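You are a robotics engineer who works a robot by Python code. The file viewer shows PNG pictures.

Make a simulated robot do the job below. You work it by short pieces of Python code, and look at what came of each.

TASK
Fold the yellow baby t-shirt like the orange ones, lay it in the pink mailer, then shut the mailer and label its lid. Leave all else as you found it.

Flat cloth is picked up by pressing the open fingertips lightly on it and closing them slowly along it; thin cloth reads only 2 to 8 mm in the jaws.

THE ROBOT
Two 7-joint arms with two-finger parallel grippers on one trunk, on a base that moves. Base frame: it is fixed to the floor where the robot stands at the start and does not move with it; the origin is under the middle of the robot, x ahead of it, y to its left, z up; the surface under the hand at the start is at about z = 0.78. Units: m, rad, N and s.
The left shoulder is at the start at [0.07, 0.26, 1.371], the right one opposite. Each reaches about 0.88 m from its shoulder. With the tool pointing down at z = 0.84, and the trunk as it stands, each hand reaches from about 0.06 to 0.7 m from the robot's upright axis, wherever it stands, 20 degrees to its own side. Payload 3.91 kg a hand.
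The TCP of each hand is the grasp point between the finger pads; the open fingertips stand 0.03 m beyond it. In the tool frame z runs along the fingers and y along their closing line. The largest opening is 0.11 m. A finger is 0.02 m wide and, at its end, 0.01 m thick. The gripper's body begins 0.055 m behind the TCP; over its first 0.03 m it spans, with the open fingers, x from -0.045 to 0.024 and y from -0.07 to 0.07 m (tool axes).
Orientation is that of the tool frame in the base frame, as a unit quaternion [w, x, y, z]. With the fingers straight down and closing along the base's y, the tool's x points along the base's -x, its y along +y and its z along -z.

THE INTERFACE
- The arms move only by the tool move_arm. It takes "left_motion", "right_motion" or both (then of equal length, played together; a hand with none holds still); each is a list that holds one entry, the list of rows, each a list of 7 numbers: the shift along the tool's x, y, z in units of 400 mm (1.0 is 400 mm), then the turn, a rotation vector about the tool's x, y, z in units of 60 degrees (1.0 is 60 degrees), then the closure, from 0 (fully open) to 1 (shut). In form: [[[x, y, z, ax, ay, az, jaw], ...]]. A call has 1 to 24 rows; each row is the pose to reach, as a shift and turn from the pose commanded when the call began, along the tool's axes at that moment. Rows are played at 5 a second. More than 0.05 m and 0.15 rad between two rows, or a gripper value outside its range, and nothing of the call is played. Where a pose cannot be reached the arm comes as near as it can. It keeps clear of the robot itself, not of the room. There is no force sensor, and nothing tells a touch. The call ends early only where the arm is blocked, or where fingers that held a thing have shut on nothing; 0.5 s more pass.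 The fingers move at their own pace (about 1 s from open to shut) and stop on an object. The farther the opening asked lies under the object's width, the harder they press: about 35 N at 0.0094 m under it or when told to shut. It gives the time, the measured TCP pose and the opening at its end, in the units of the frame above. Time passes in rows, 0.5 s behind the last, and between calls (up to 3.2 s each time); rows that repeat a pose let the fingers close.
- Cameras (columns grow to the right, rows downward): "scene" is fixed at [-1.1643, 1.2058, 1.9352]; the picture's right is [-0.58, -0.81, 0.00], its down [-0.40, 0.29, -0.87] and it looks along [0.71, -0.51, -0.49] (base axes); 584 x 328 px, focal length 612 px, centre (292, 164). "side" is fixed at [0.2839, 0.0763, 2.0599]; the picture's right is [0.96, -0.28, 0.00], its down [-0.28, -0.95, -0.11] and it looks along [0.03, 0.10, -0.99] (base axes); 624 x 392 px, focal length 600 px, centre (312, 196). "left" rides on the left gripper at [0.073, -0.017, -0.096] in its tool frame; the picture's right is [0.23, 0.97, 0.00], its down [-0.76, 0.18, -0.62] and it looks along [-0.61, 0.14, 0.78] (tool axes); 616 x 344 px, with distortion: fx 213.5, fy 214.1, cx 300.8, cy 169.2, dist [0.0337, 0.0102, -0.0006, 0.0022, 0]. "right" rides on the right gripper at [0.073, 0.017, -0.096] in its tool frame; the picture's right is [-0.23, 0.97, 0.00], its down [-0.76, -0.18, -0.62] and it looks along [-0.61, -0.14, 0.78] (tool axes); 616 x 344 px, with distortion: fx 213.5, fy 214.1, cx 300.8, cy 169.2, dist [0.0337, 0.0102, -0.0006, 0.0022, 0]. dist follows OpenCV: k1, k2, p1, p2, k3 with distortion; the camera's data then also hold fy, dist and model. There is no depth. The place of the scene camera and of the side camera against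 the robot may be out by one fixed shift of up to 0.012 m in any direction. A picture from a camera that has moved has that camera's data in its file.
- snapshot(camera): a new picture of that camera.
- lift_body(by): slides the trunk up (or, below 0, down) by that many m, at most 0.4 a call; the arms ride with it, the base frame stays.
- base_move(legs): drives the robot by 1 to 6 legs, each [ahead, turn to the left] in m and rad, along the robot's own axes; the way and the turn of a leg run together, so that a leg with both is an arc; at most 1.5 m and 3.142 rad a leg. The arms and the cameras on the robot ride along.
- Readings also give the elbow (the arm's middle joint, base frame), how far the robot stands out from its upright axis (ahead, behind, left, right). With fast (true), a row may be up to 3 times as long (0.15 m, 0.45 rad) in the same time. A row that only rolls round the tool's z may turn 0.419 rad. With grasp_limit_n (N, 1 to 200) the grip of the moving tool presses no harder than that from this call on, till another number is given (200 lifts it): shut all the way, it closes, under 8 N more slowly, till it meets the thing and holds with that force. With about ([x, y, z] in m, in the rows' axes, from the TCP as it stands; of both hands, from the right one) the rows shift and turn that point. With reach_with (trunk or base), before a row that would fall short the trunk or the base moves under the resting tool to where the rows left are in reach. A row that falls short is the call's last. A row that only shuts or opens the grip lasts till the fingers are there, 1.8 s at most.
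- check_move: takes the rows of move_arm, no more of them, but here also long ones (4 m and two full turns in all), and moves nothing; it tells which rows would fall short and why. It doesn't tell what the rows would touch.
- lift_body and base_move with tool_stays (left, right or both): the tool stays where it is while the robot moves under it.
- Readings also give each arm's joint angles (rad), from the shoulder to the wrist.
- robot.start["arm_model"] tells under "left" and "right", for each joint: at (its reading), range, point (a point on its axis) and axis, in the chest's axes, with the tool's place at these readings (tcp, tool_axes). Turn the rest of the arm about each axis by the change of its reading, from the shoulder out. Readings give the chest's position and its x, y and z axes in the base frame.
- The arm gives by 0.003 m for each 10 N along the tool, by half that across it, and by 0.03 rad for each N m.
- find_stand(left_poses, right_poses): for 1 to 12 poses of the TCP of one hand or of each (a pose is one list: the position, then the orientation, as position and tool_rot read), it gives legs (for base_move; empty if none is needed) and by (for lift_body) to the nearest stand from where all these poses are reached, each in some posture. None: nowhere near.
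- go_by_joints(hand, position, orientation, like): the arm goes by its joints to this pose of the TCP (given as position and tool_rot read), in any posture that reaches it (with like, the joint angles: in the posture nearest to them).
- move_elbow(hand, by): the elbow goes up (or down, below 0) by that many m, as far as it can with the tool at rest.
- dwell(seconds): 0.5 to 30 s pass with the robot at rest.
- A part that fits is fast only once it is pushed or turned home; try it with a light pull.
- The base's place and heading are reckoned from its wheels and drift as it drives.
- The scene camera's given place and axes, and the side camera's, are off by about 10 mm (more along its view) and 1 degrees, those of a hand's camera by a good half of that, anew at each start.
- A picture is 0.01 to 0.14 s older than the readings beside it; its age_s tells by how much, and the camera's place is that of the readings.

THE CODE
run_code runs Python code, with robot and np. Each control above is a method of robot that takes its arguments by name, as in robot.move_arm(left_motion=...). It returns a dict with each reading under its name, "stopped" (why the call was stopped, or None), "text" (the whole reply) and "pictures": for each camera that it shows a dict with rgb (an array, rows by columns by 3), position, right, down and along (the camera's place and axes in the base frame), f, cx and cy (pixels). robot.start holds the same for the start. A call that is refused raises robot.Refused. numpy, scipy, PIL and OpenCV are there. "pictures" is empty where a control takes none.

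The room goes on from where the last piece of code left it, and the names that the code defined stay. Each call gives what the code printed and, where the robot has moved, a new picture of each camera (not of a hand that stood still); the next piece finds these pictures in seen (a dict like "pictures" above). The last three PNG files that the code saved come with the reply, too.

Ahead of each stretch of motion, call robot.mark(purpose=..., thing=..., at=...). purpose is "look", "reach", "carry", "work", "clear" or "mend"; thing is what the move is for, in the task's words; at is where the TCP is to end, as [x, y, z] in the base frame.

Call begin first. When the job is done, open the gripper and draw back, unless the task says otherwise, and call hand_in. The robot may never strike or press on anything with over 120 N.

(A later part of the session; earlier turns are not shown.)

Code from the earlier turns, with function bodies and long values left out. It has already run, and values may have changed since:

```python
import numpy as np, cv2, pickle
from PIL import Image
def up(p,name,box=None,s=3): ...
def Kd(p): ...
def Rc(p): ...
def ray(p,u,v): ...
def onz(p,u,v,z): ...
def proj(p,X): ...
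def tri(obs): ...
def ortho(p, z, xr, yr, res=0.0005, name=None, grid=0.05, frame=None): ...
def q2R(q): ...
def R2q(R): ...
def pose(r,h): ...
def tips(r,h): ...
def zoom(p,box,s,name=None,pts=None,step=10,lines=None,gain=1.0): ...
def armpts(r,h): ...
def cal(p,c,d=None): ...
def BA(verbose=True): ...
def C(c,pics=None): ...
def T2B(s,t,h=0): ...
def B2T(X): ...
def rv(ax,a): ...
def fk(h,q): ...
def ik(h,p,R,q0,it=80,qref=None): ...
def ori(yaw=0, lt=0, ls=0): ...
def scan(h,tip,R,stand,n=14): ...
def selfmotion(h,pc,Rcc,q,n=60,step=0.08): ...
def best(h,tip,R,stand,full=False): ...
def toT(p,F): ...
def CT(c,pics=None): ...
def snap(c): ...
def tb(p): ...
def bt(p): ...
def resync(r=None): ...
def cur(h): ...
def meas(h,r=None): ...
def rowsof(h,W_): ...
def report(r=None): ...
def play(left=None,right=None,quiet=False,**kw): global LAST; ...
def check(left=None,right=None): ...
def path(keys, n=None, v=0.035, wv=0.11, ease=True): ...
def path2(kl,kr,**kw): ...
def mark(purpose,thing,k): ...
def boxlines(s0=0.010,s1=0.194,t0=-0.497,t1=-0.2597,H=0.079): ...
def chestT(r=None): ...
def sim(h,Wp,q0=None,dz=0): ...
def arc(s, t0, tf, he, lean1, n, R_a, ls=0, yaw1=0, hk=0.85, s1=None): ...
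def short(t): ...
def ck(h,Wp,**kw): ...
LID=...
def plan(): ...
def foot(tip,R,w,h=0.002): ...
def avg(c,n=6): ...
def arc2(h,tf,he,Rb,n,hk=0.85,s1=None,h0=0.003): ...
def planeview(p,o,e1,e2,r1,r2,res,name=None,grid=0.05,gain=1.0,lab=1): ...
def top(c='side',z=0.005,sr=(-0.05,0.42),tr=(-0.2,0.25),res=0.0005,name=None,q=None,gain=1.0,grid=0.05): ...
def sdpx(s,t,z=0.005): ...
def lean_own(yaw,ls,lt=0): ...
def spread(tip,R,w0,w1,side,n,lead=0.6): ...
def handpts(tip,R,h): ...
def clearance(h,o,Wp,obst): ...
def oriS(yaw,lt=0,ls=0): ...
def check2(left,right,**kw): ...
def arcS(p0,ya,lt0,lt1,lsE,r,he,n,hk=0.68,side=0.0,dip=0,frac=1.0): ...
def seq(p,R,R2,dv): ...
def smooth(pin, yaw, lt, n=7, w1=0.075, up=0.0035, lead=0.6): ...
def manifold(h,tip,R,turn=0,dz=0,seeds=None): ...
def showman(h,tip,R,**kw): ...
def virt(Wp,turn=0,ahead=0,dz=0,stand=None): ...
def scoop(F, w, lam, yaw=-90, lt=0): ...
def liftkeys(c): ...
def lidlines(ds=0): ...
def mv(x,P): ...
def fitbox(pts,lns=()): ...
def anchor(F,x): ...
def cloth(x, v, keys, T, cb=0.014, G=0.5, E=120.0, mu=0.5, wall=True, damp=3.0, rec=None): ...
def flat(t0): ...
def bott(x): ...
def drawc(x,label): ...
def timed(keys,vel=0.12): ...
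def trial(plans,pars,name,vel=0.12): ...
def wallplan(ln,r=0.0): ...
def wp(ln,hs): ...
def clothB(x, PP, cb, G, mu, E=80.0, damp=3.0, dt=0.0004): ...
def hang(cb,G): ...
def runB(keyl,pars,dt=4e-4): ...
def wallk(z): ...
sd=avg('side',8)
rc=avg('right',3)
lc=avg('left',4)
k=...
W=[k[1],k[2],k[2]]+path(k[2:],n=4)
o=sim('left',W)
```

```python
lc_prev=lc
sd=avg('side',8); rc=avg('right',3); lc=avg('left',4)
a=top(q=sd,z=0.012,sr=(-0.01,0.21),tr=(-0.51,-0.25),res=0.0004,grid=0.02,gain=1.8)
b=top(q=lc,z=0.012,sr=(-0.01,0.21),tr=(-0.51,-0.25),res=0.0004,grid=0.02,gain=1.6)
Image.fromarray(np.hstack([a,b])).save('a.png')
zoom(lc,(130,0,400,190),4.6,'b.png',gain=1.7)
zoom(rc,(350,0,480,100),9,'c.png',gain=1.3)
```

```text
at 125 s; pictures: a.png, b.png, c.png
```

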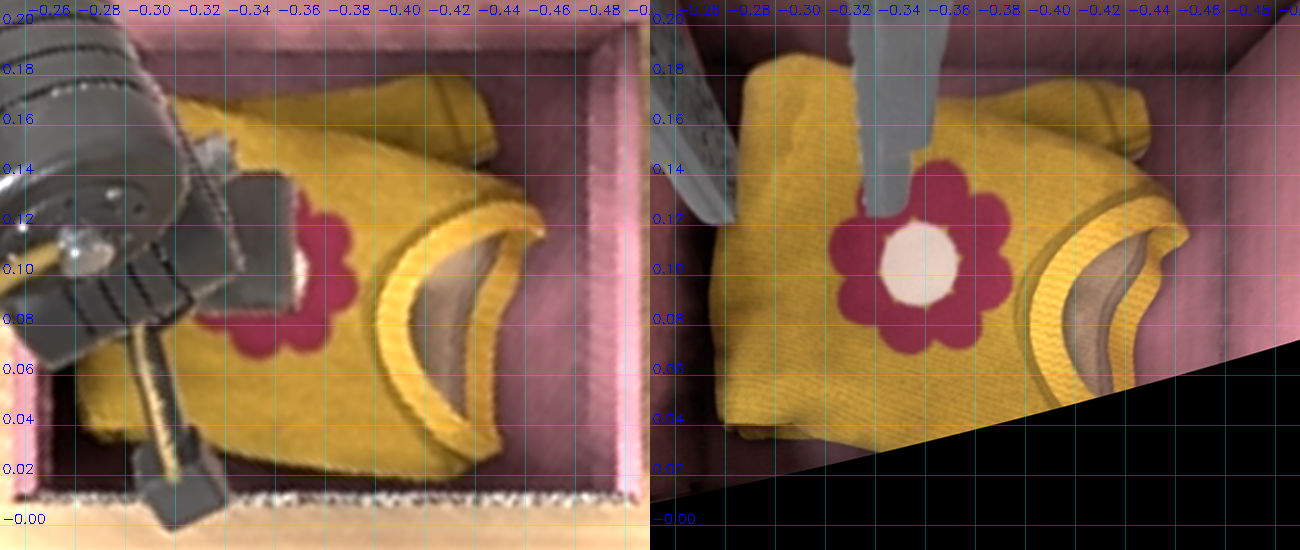

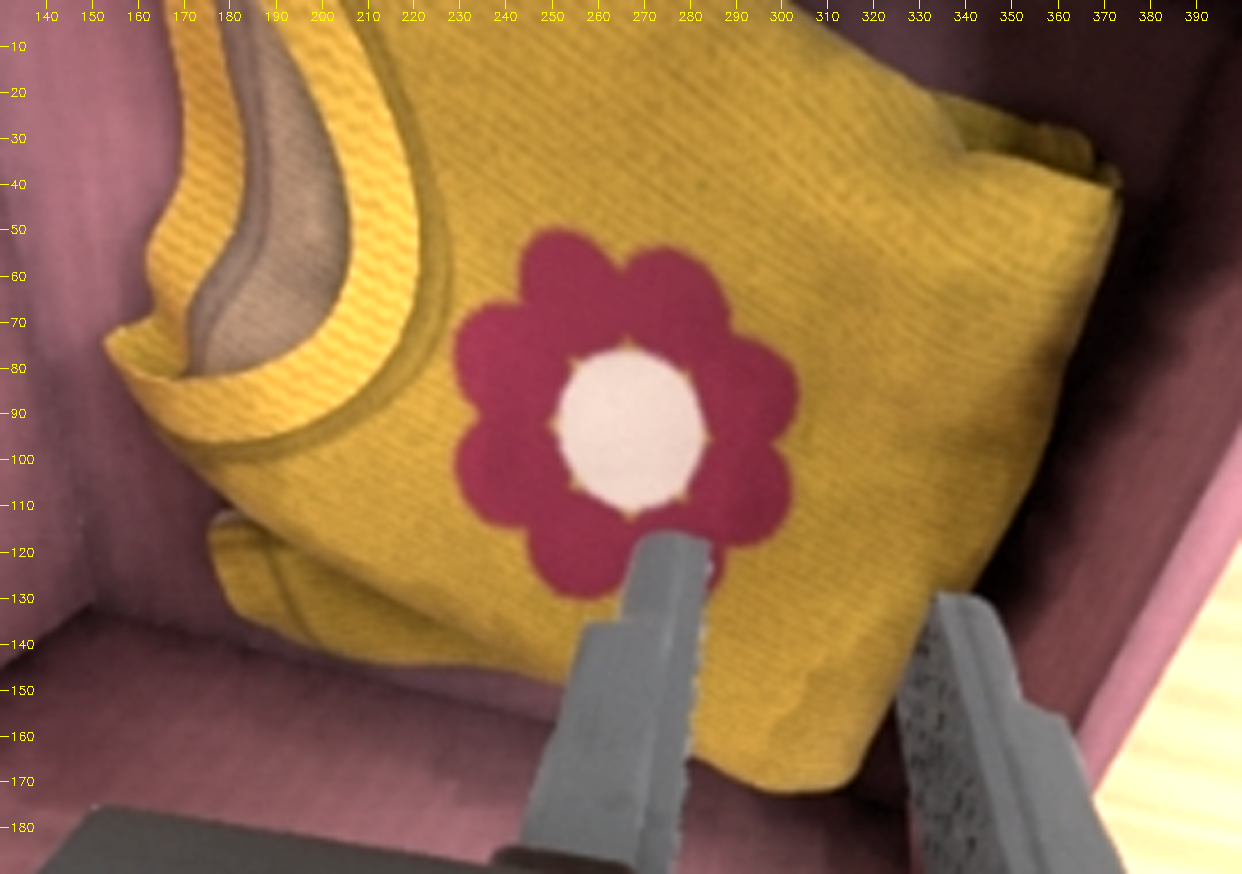

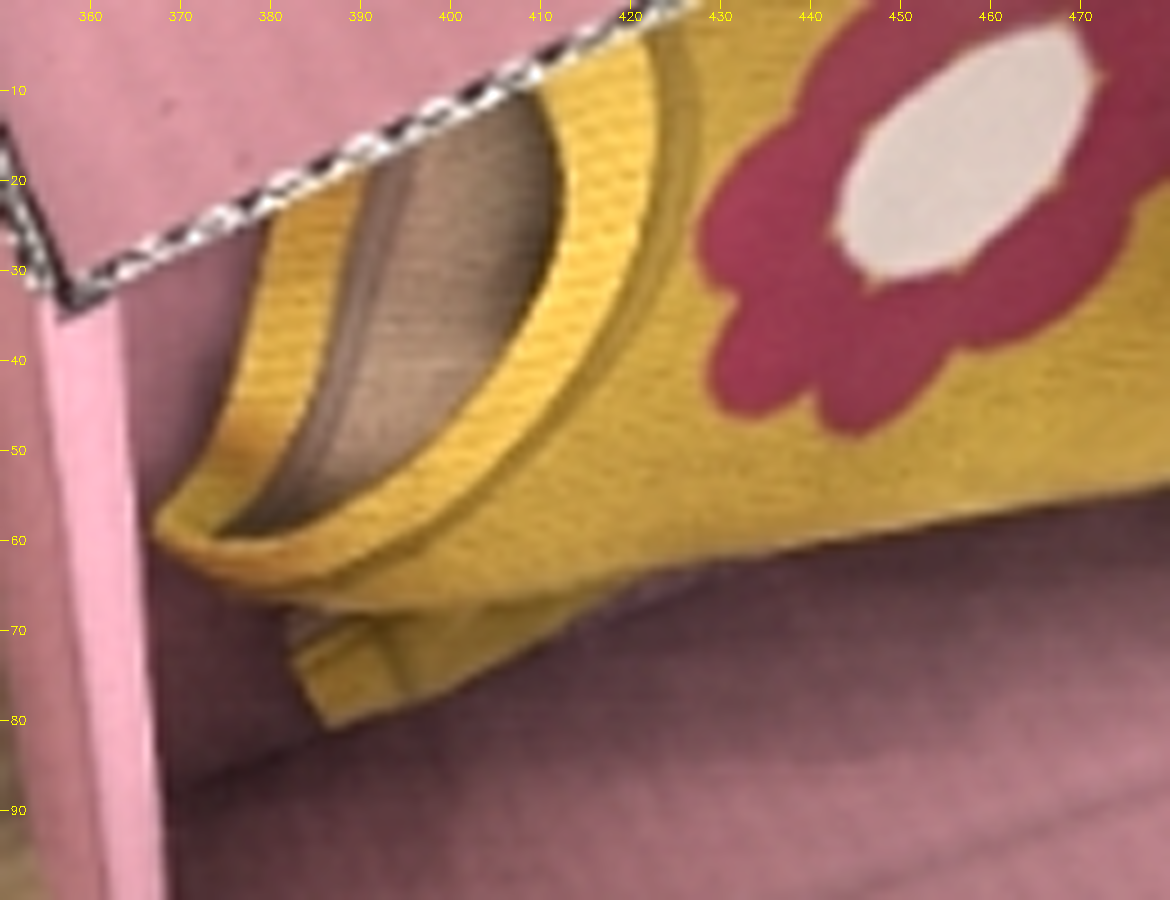

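```python
P=lambda cam,s,t,z=0.012:tuple(proj(cam,[(s,t,z)])[0])
print('corner',tri([(lc,153,74.5),(rc,367,58),(sd,)+P(sd,0.1165,-0.4675)]))
print('inner V',tri([(lc,171,82),(rc,374,59.5),(sd,)+P(sd,0.1175,-0.4515)]))
print('flower',tri([(lc,267.3,93.5),(rc,457,17.5)]))
print('hem corner',tri([(lc,175.5,117),(rc,382.5,74),(sd,)+P(sd,0.15,-0.4485)]))
print('front collar outer',tri([(lc,221,52),(sd,)+P(sd,0.081,-0.4005)]))
zoom(sd,(335,245,415,315),14,'a.png',gain=1.8)
zoom(lc_prev,(90,20,200,170),7,'b.png',gain=1.5)
```

```text
corner (array([ 0.1172756 , -0.46834479,  0.00704325]), [array([-0. , -0.5]), array([ 0.2, -0. ]), array([0.3, 0. ])])
inner V (array([ 0.12053557, -0.45444006,  0.00786428]), [array([-2.8, -0.1]), array([ 2.5, -3.4]), array([1.8, 0.4])])
flower (array([ 0.10052582, -0.35629756,  0.02265196]), [array([-0.7,  0.7]), array([ 0.5, -0.8])])
hem corner (array([ 0.15071285, -0.44766354,  0.0179966 ]), [array([-1.5, -0.7]), array([ 0.5, -0.8]), array([ 0.5, -0.4])])
front collar outer (array([ 0.08007282, -0.4010715 ,  0.01258227]), [array([0.7, 1.4]), array([-0.2,  0.5])])
at 125 s; pictures: a.png, b.png
```

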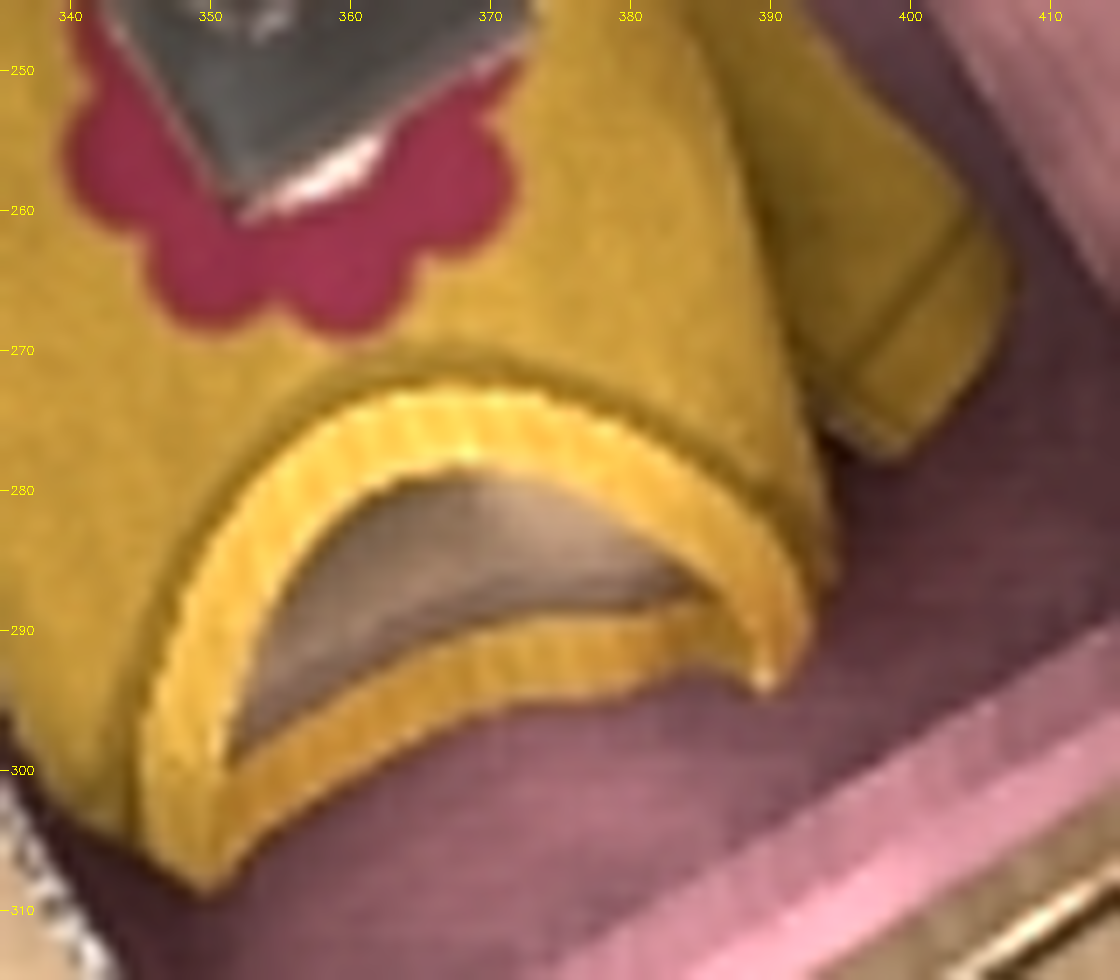

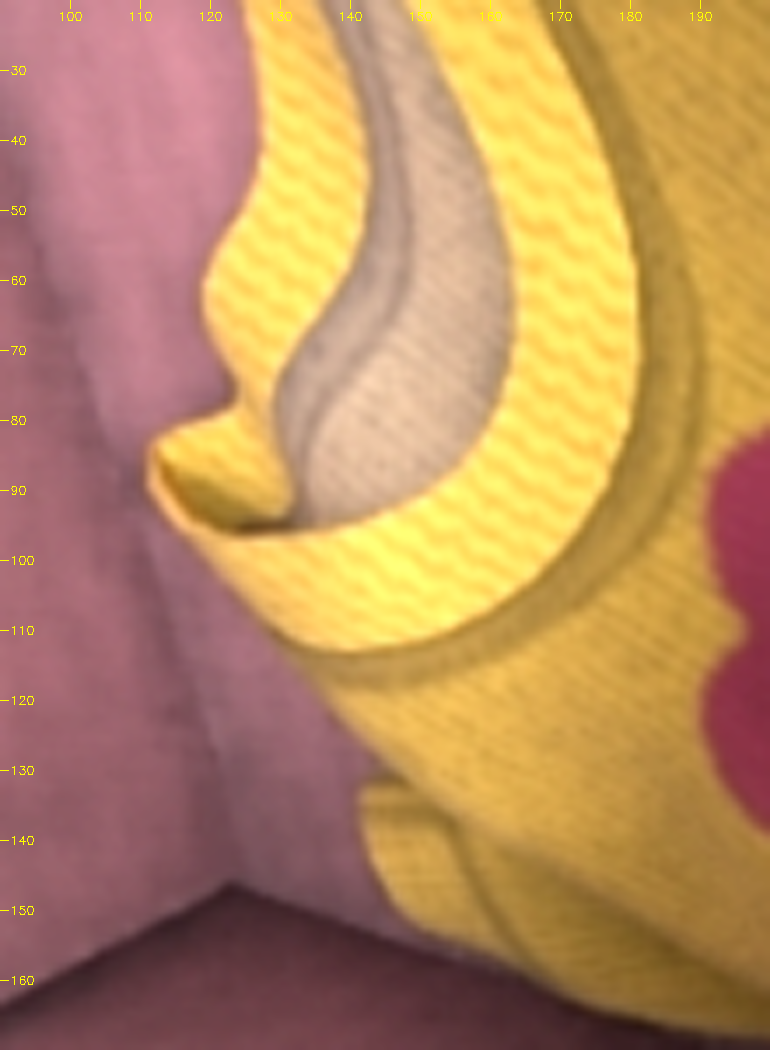

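```python
def bodypts(tip,R,w,h):
    sg=-1 if h=='left' else 1
    L=[(x,y,z) for x in(-.024,0,.024) for y in np.linspace(-.066,.066,7) for z in(-.055,-.07,-.085)]+[(-.045,y,z) for y in(-.025,0,.025) for z in(-.06,-.085,-.11)]
    L+=[(.08+a,sg*.017+b,-.105+c) for a in(-.02,.02) for b in(-.02,.02) for c in(-.02,.02)]
    L+=[(x,s_*(w/2+o),z) for x in(-.01,.01) for s_ in(-1,1) for z in np.linspace(-.055,.002,8) for o in(0,.0138)]+[(x,s_*(w/2+o),z) for x in(-.01,.01) for s_ in(-1,1) for z in(.01,.02,.03) for o in(0,.0095)]
    return np.array(tip)-0.03*R[:,2]+np.array(L)@R.T
def dbox(P,lo,hi): return np.linalg.norm(np.maximum(np.maximum(np.array(lo)-P,P-np.array(hi)),0),axis=1).min()
WALLS={'front':((0.010,-0.497,0),(0.013,-0.26,0.079)),'right':((0.01,-0.497,0),(0.194,-0.488,0.079)),'left':((0.01,-0.268,0),(0.194,-0.26,0.079)),'lid':((0.191,-0.554,0),(0.194,-0.202,0.33))}
def wallclear(h,W,walls=WALLS): return {n:round(min(dbox(bodypts(t,R,w,h),*b) for t,R,w in W),4) for n,b in walls.items()}
RP=ori(-92,9,-8)
k=[cur('left'),((0.102,-0.38,0.085),ori(-40,8,-4),0.032),((0.115,-0.452,0.06),ori(-86,9,-8),0.032),((0.12,-0.463,0.03),RP,0.032),((0.12,-0.463,0.009),RP,0.032)]
W=path(k); o=sim('left',W); print(len(W),ck('left',W[:24]),min(a[3] for a in o),clearance('left',o,W,LID).min(0).round(3),wallclear('left',W))
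k2=[k[-1][:2]+(0,),((0.13,-0.461,0.024),ori(-92,9,-14),0),((0.15,-0.457,0.03),ori(-90,9,-22),0),((0.161,-0.455,0.023),ori(-88,9,-27),0),((0.161,-0.455,0.023),ori(-88,9,-27),0.022)]
W2=path(k2); o2=sim('left',W2,q0=o[-1][0]); print(len(W2),min(a[3] for a in o2),clearance('left',o2,W2,LID).min(0).round(3),wallclear('left',W2)); print(check(left=W+W2))
```

```text
20 OK 0.1209259117028969 [0.032 0.024] {'front': np.float64(0.0296), 'right': np.float64(0.0143), 'left': np.float64(0.0259), 'lid': np.float64(0.0161)}
4 0.14270435835350948 [0.049 0.016] {'front': np.float64(0.0323), 'right': np.float64(0.016), 'left': np.float64(0.0728), 'lid': np.float64(0.0082)}
[('left', 'every row is in reach')]
at 125 s; pictures: scene, side
```

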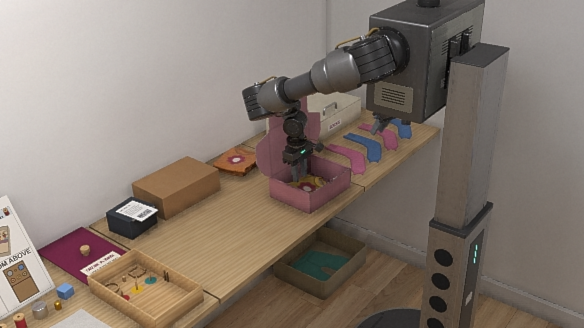

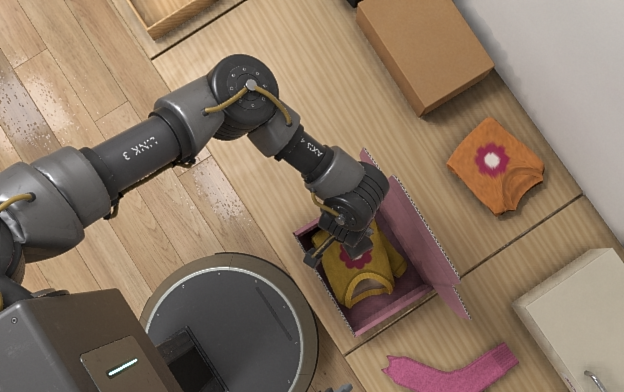

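```python
mark('reach','collar corner of the yellow t-shirt',W[-1])
r=play(left=W)
lc=snap('left'); zoom(lc,(220,40,400,190),6,'a.png',gain=1.7,pts=[(0.1173,-0.4683,0.007)])
rc=snap('right'); zoom(rc,(330,0,480,120),7,'b.png',gain=1.3)
```

```text
left tip [ 0.1202 -0.4638  0.0098] err [ 0.2 -0.8  0.8] rot 0.1 w 0.0328 elbow [ 0.01 -0.24  0.44] q [ 1.01 -0.24 -2.11  0.86 -0.73 -0.24  1.05]
right tip [-0.0492 -0.5618  0.2144] err [ 0.4 -0.2 -0.2] rot 0.1 w 0.0312 elbow [-0.21 -0.86  0.33] q [ 0.12  0.62 -1.09  2.51 -0.29 -1.83  1.67]
t 130.0 chest h 0.646 stopped None
at 130 s; pictures: scene, left, side, a.png, b.png
```

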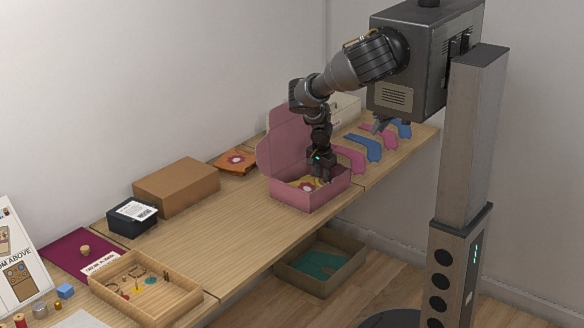

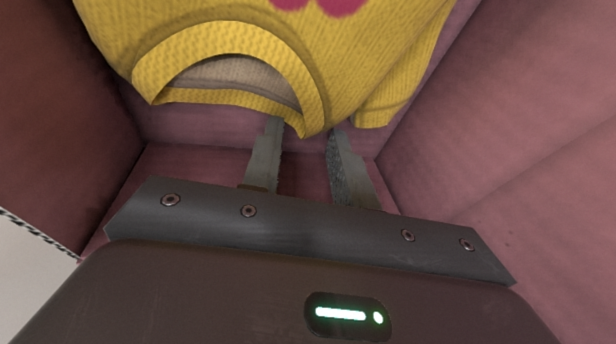

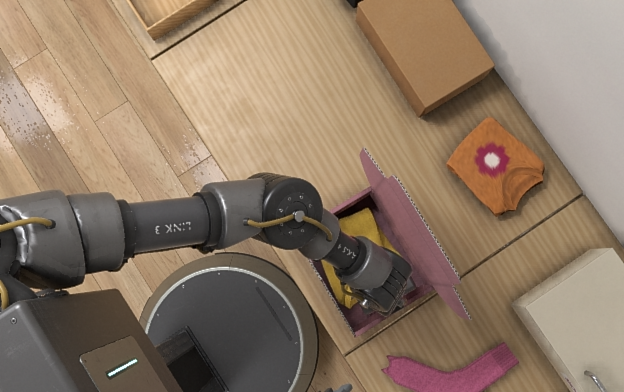

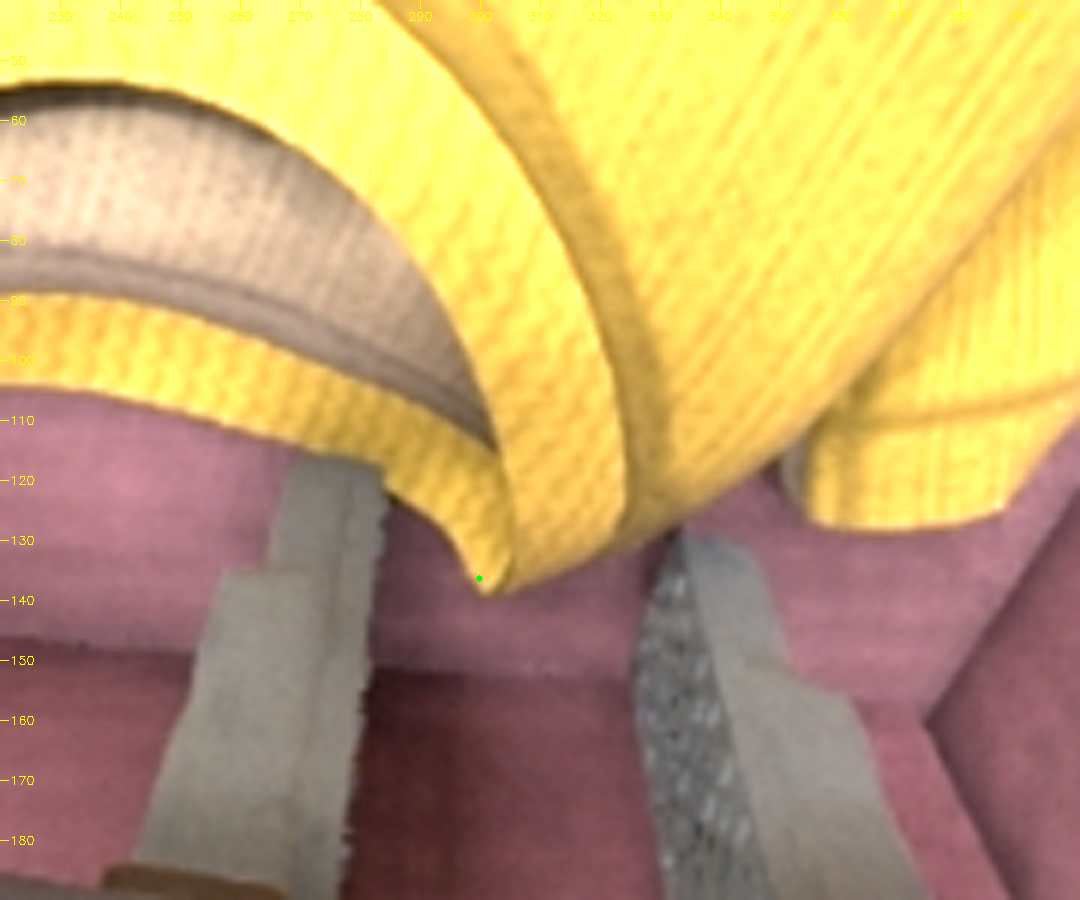

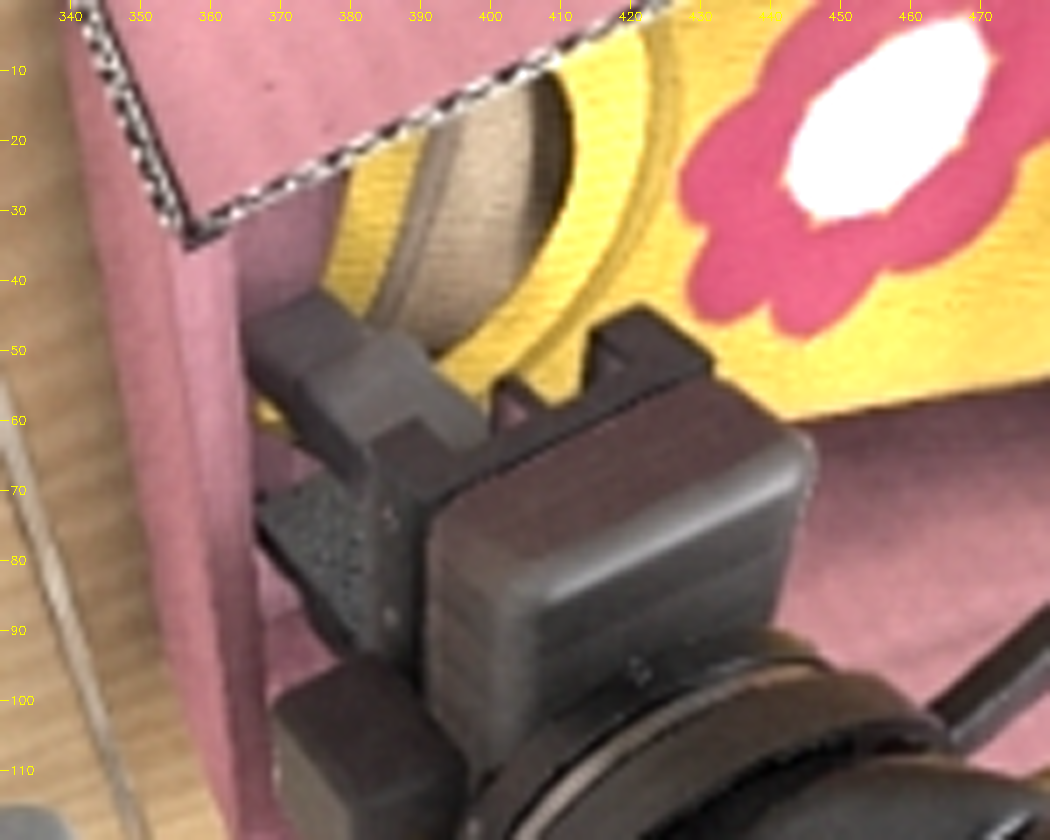

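```python
mark('work','collar corner of the yellow t-shirt',((0.161,-0.455,0.023),ori(-88,9,-27),0))
W=[((0.12,-0.462,0.007),RP,0.024),((0.12,-0.461,0.006),RP,0.014),((0.12,-0.461,0.005),RP,0.005),((0.12,-0.461,0.005),RP,0.0),((0.12,-0.461,0.005),RP,0.0)]
k2=[W[-1],((0.128,-0.460,0.022),ori(-92,9,-14),0),((0.148,-0.456,0.031),ori(-90,9,-22),0),((0.160,-0.454,0.026),ori(-88,9,-27),0)]
W+=path(k2,n=7); print(wallclear('left',W))
r=play(left=W)
lc=snap('left'); zoom(lc,(60,0,500,200),2.8,'a.png',gain=1.3)
rc=snap('right'); zoom(rc,(330,0,540,130),5.5,'b.png',gain=1.2)
sd=avg('side',6); top(q=sd,z=0.015,sr=(-0.01,0.21),tr=(-0.51,-0.25),res=0.0003,grid=0.02,gain=1.8,name='c.png')
```

```text
{'front': np.float64(0.0289), 'right': np.float64(0.0154), 'left': np.float64(0.0724), 'lid': np.float64(0.0092)}
left tip [ 0.1601 -0.4546  0.0255] err [ 0.1 -0.6 -0.5] rot 0.2 w 0.0024 elbow [ 0.02 -0.21  0.43] q [ 1.   -0.16 -2.12  1.04 -0.54 -0.64  1.05]
right tip [-0.0489 -0.5617  0.2145] err [ 0.6 -0.  -0.1] rot 0.1 w 0.0312 elbow [-0.21 -0.85  0.33] q [ 0.12  0.62 -1.09  2.51 -0.29 -1.83  1.67]
t 132.9 chest h 0.646 stopped None
at 133 s; pictures: scene, left, side, a.png, b.png, c.png
```

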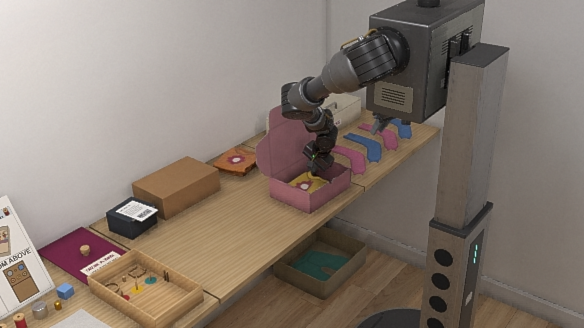

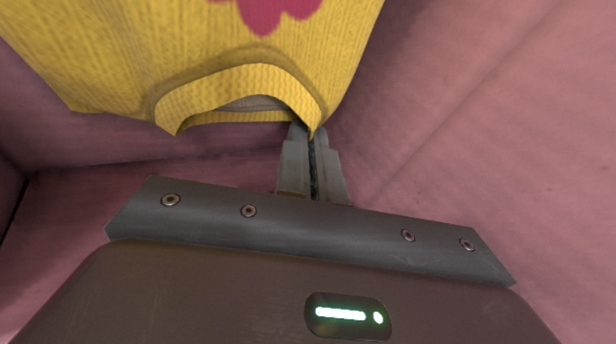

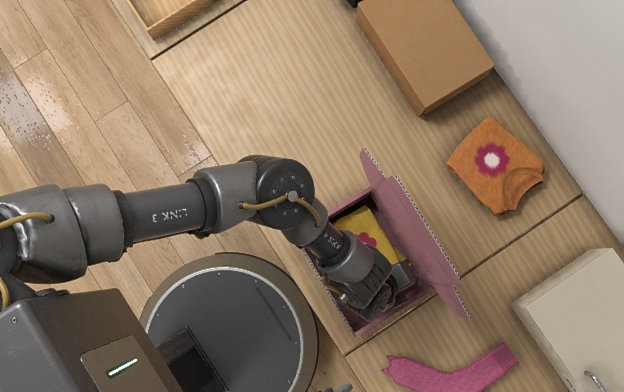

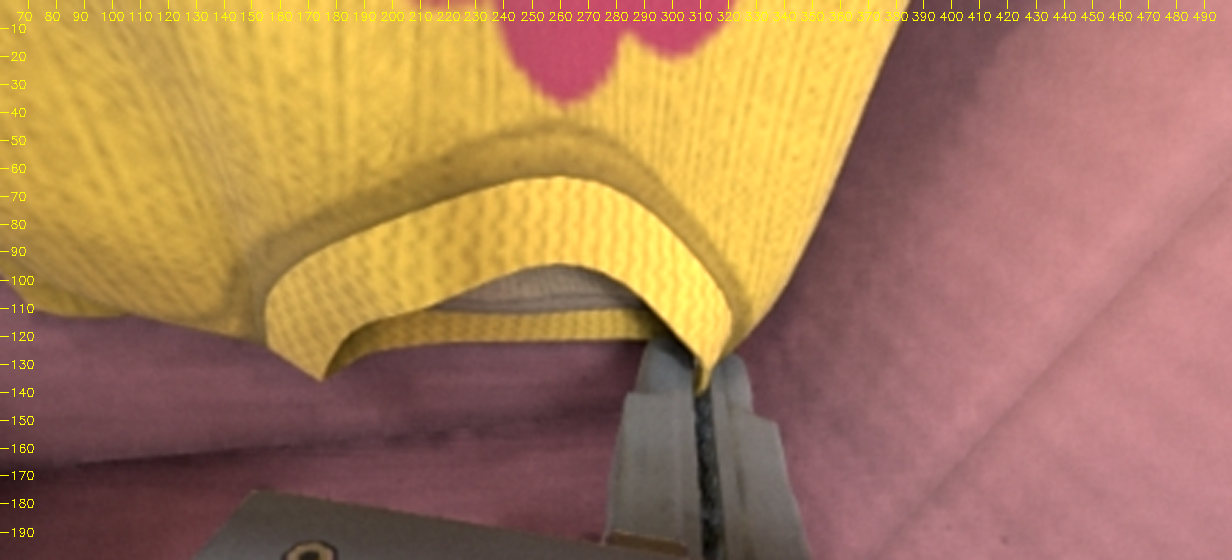

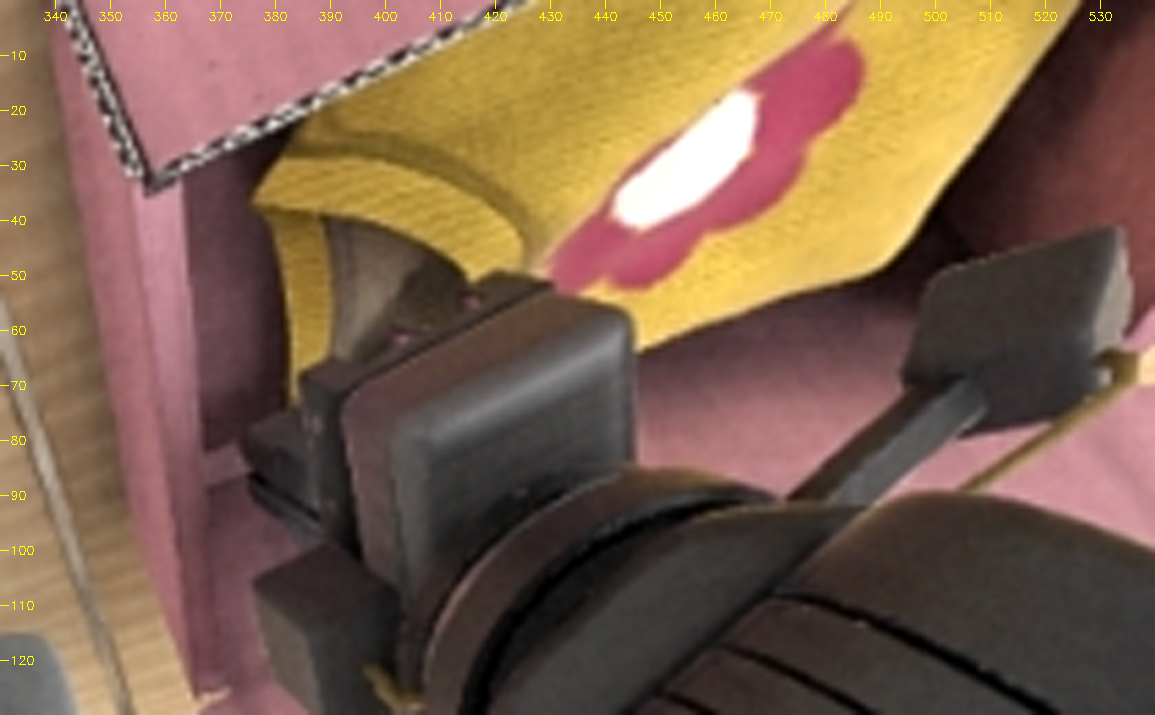

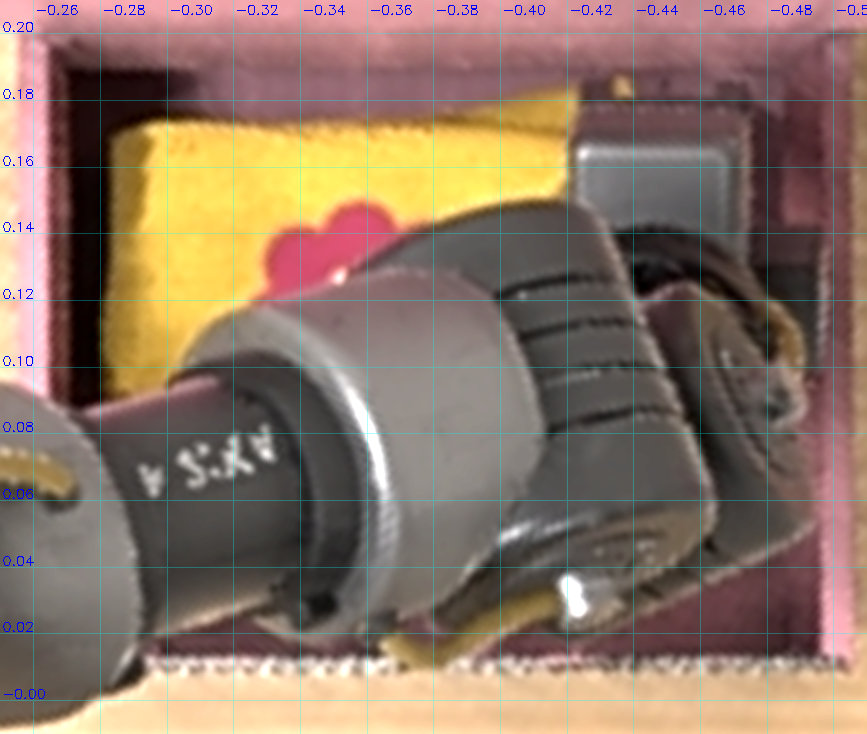

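```python
lc=avg('left',3)
print('near neck corner',tri([(lc,175,136),(rc,376,37)]))
print('front collar mid',tri([(lc,258,63),(rc,425,47)]))
a=top(q=lc,z=0.008,sr=(-0.01,0.21),tr=(-0.51,-0.35),res=0.0003,grid=0.02,gain=1.2)
b=top(q=lc,z=0.03,sr=(-0.01,0.21),tr=(-0.51,-0.35),res=0.0003,grid=0.02,gain=1.2)
Image.fromarray(np.hstack([a,b])).save('a.png')
sc=avg('scene',6); zoom(sc,(280,145,350,205),14,'b.png',gain=1.4)
top(q=sd,z=0.03,sr=(0.3,0.58),tr=(-0.5,-0.22),res=0.0004,grid=0.02,gain=1.3,name='c.png')
```

```text
near neck corner (array([ 0.08133611, -0.45693278,  0.01555774]), [array([-1. , -0.7]), array([-0.2,  0.5])])
front collar mid (array([ 0.11220661, -0.40004653,  0.04050917]), [array([-6. , -6.4]), array([-1. ,  2.4])])
at 133 s; pictures: a.png, b.png, c.png
```

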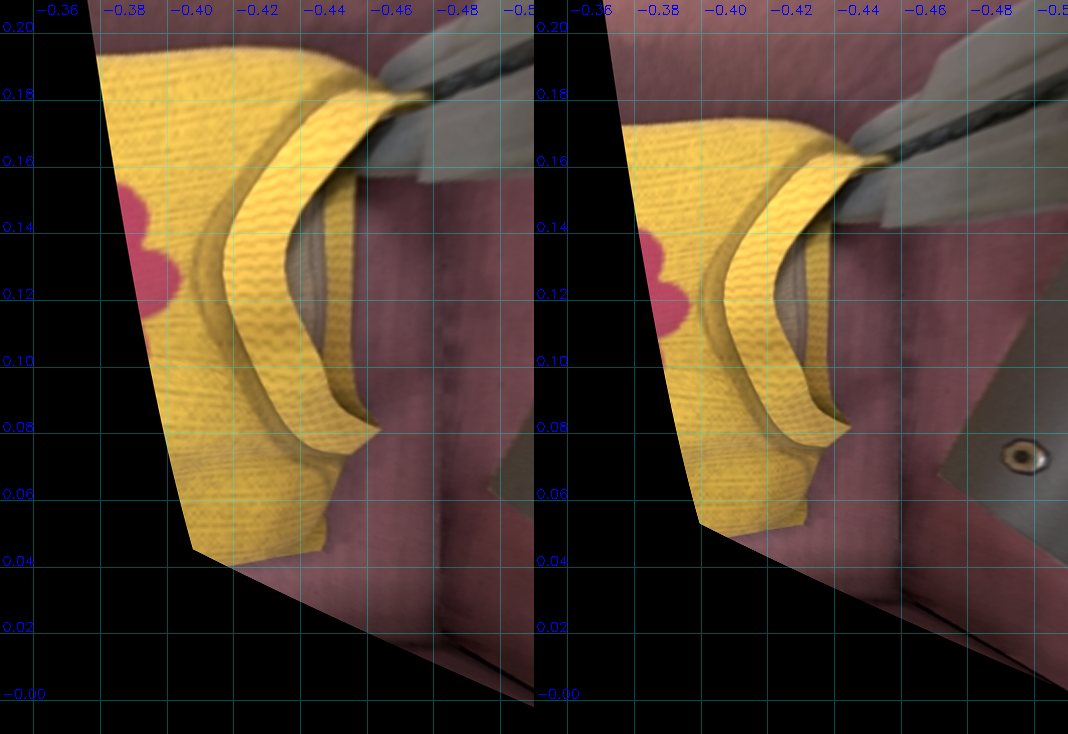

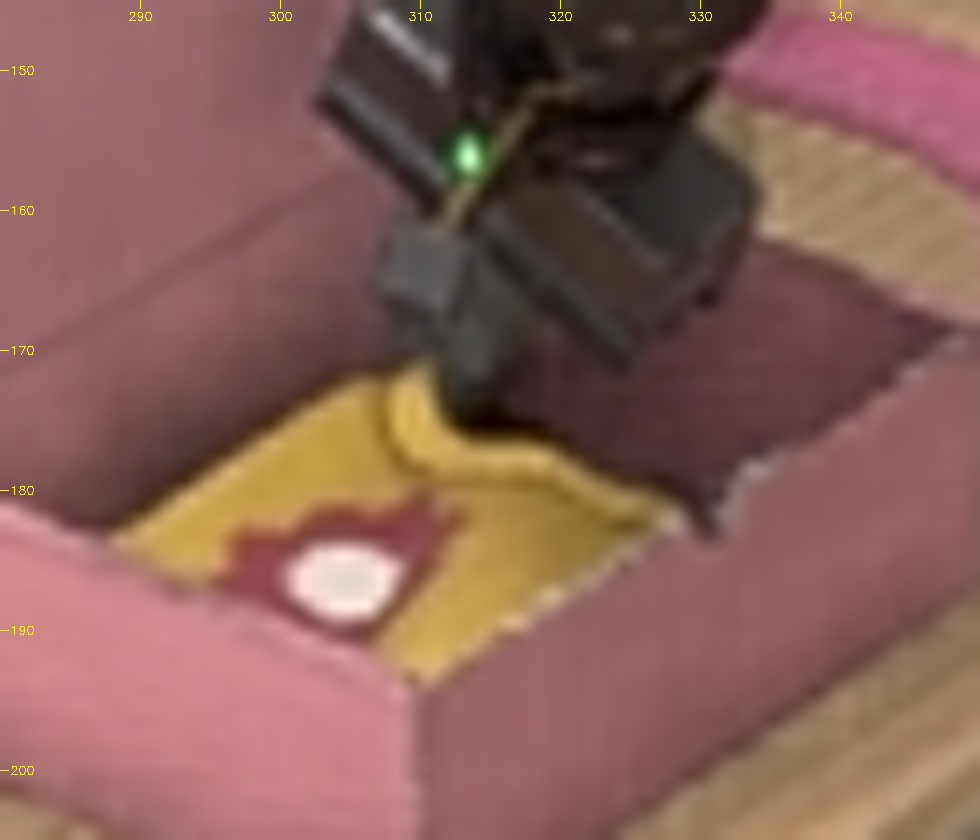

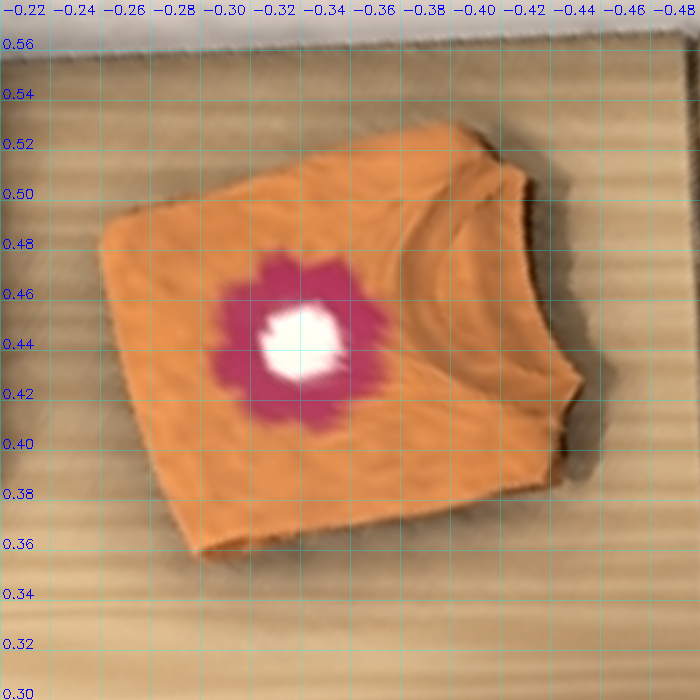

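```python
k=[cur('left'),((0.161,-0.451,0.052),ori(-88,9,-33),0),((0.155,-0.453,0.037),ori(-88,9,-37),0),((0.145,-0.456,0.018),ori(-88,9,-37),0)]
W=path(k[:2],n=3)+path(k[1:],n=5); o=sim('left',W); print(ck('left',W),wallclear('left',W),clearance('left',o,W,LID).min(0).round(3))
mark('work','collar corner of the yellow t-shirt',W[-1])
if ck('left',W)=='OK':
    r=play(left=W)
    lc=avg('left',2); rc=snap('right'); zoom(rc,(330,0,540,130),5.5,'b.png',gain=1.2)
    sd=avg('side',6); a=top(q=sd,z=0.015,sr=(-0.01,0.21),tr=(-0.51,-0.25),res=0.0004,grid=0.02,gain=1.5)
    b=top(q=lc,z=0.018,sr=(-0.01,0.21),tr=(-0.51,-0.35),res=0.0004,grid=0.02,gain=1.2)
    Image.fromarray(np.hstack([a,b])).save('a.png')
```

```text
OK {'front': np.float64(0.0092), 'right': np.float64(0.0018), 'left': np.float64(0.0706), 'lid': np.float64(0.0121)} [0.059 0.02 ]
left tip [ 0.1456 -0.4563  0.0184] err [ 0.6 -0.3  0.4] rot 0.3 w 0.0024 elbow [-0.   -0.2   0.41] q [ 0.92 -0.13 -2.17  1.11 -0.31 -0.89  0.91]
right tip [-0.0491 -0.5615  0.2146] err [ 0.4  0.1 -0. ] rot 0.1 w 0.0312 elbow [-0.21 -0.86  0.33] q [ 0.12  0.62 -1.09  2.51 -0.29 -1.83  1.67]
t 134.9 chest h 0.646 stopped None
at 135 s; pictures: scene, left, side, b.png, a.png
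```

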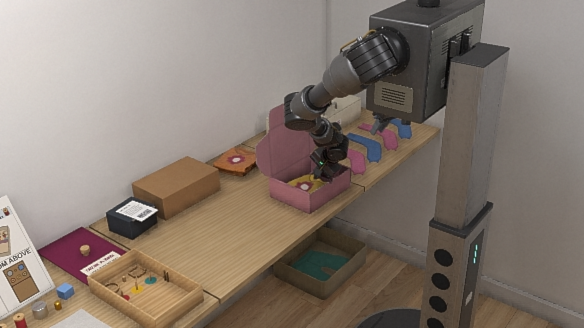

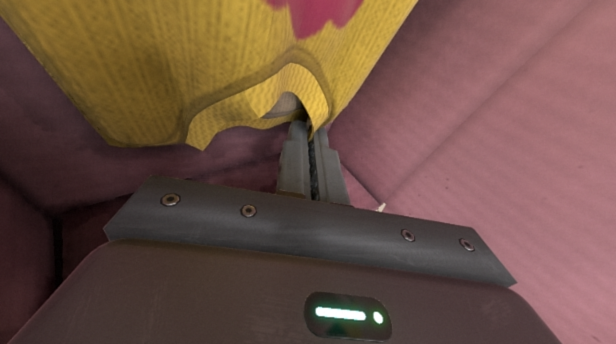

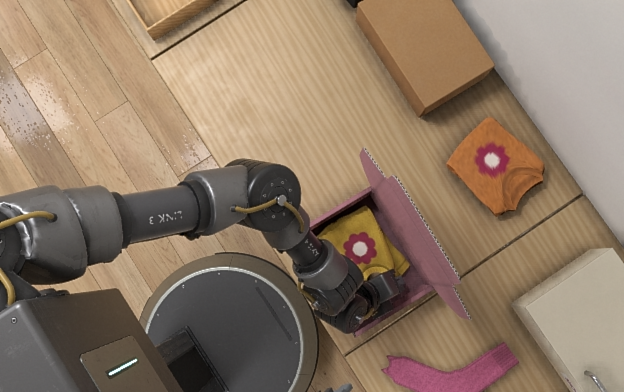

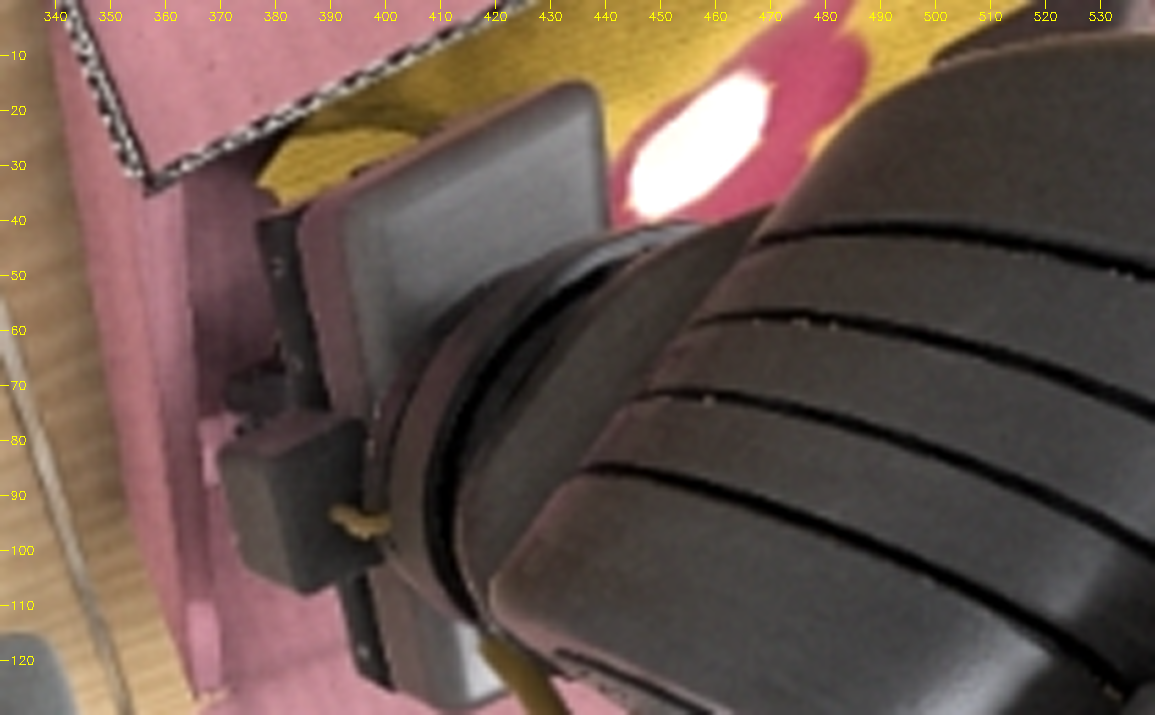

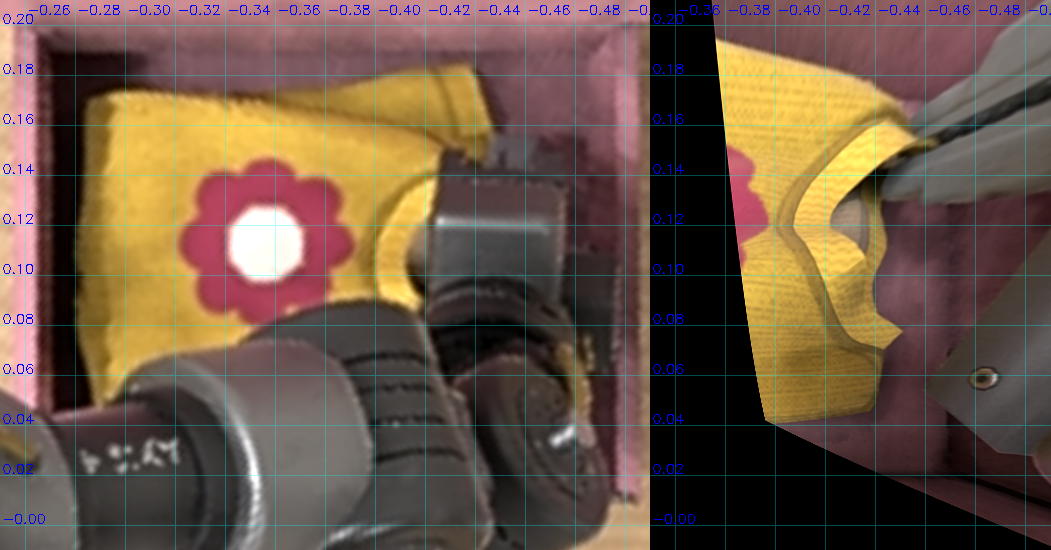

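```python
k=[((0.148,-0.456,0.025),ori(-88,9,-35),0.018),((0.143,-0.454,0.048),ori(-89,9,-26),0.02),((0.118,-0.44,0.075),ori(-90,9,-9),0.012)]
W=[((0.146,-0.456,0.021),ori(-88,9,-36),0.014),k[0]]+path(k,n=6); o=sim('left',W); print(ck('left',W),wallclear('left',W),clearance('left',o,W,LID).min(0).round(3))
mark('clear','collar corner of the yellow t-shirt',W[-1])
if ck('left',W)=='OK':
    r=play(left=W)
    lc=avg('left',2); rc=snap('right'); zoom(rc,(330,0,540,130),5.5,'b.png',gain=1.2)
    sd=avg('side',6); a=top(q=sd,z=0.015,sr=(-0.01,0.21),tr=(-0.51,-0.25),res=0.0004,grid=0.02,gain=1.5)
    b=top(q=lc,z=0.018,sr=(-0.01,0.21),tr=(-0.51,-0.25),res=0.0004,grid=0.02,gain=1.2)
    Image.fromarray(np.hstack([a,b])).save('a.png'); zoom(lc,(130,0,480,160),3.6,'c.png',gain=1.3)
```

```text
OK {'front': np.float64(0.0111), 'right': np.float64(0.006), 'left': np.float64(0.0726), 'lid': np.float64(0.019)} [0.038 0.027]
left tip [ 0.1179 -0.4407  0.0759] err [-0.1 -0.7  0.9] rot 0.4 w 0.0124 elbow [ 0.03 -0.17  0.44] q [ 1.01 -0.05 -1.74  1.19 -0.99 -0.53  1.04]
right tip [-0.0489 -0.5617  0.2144] err [ 0.6 -0.  -0.2] rot 0.1 w 0.0312 elbow [-0.21 -0.86  0.33] q [ 0.12  0.62 -1.09  2.51 -0.29 -1.83  1.67]
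t 137.1 chest h 0.646 stopped None
at 137 s; pictures: scene, left, side, b.png, a.png, c.png
```

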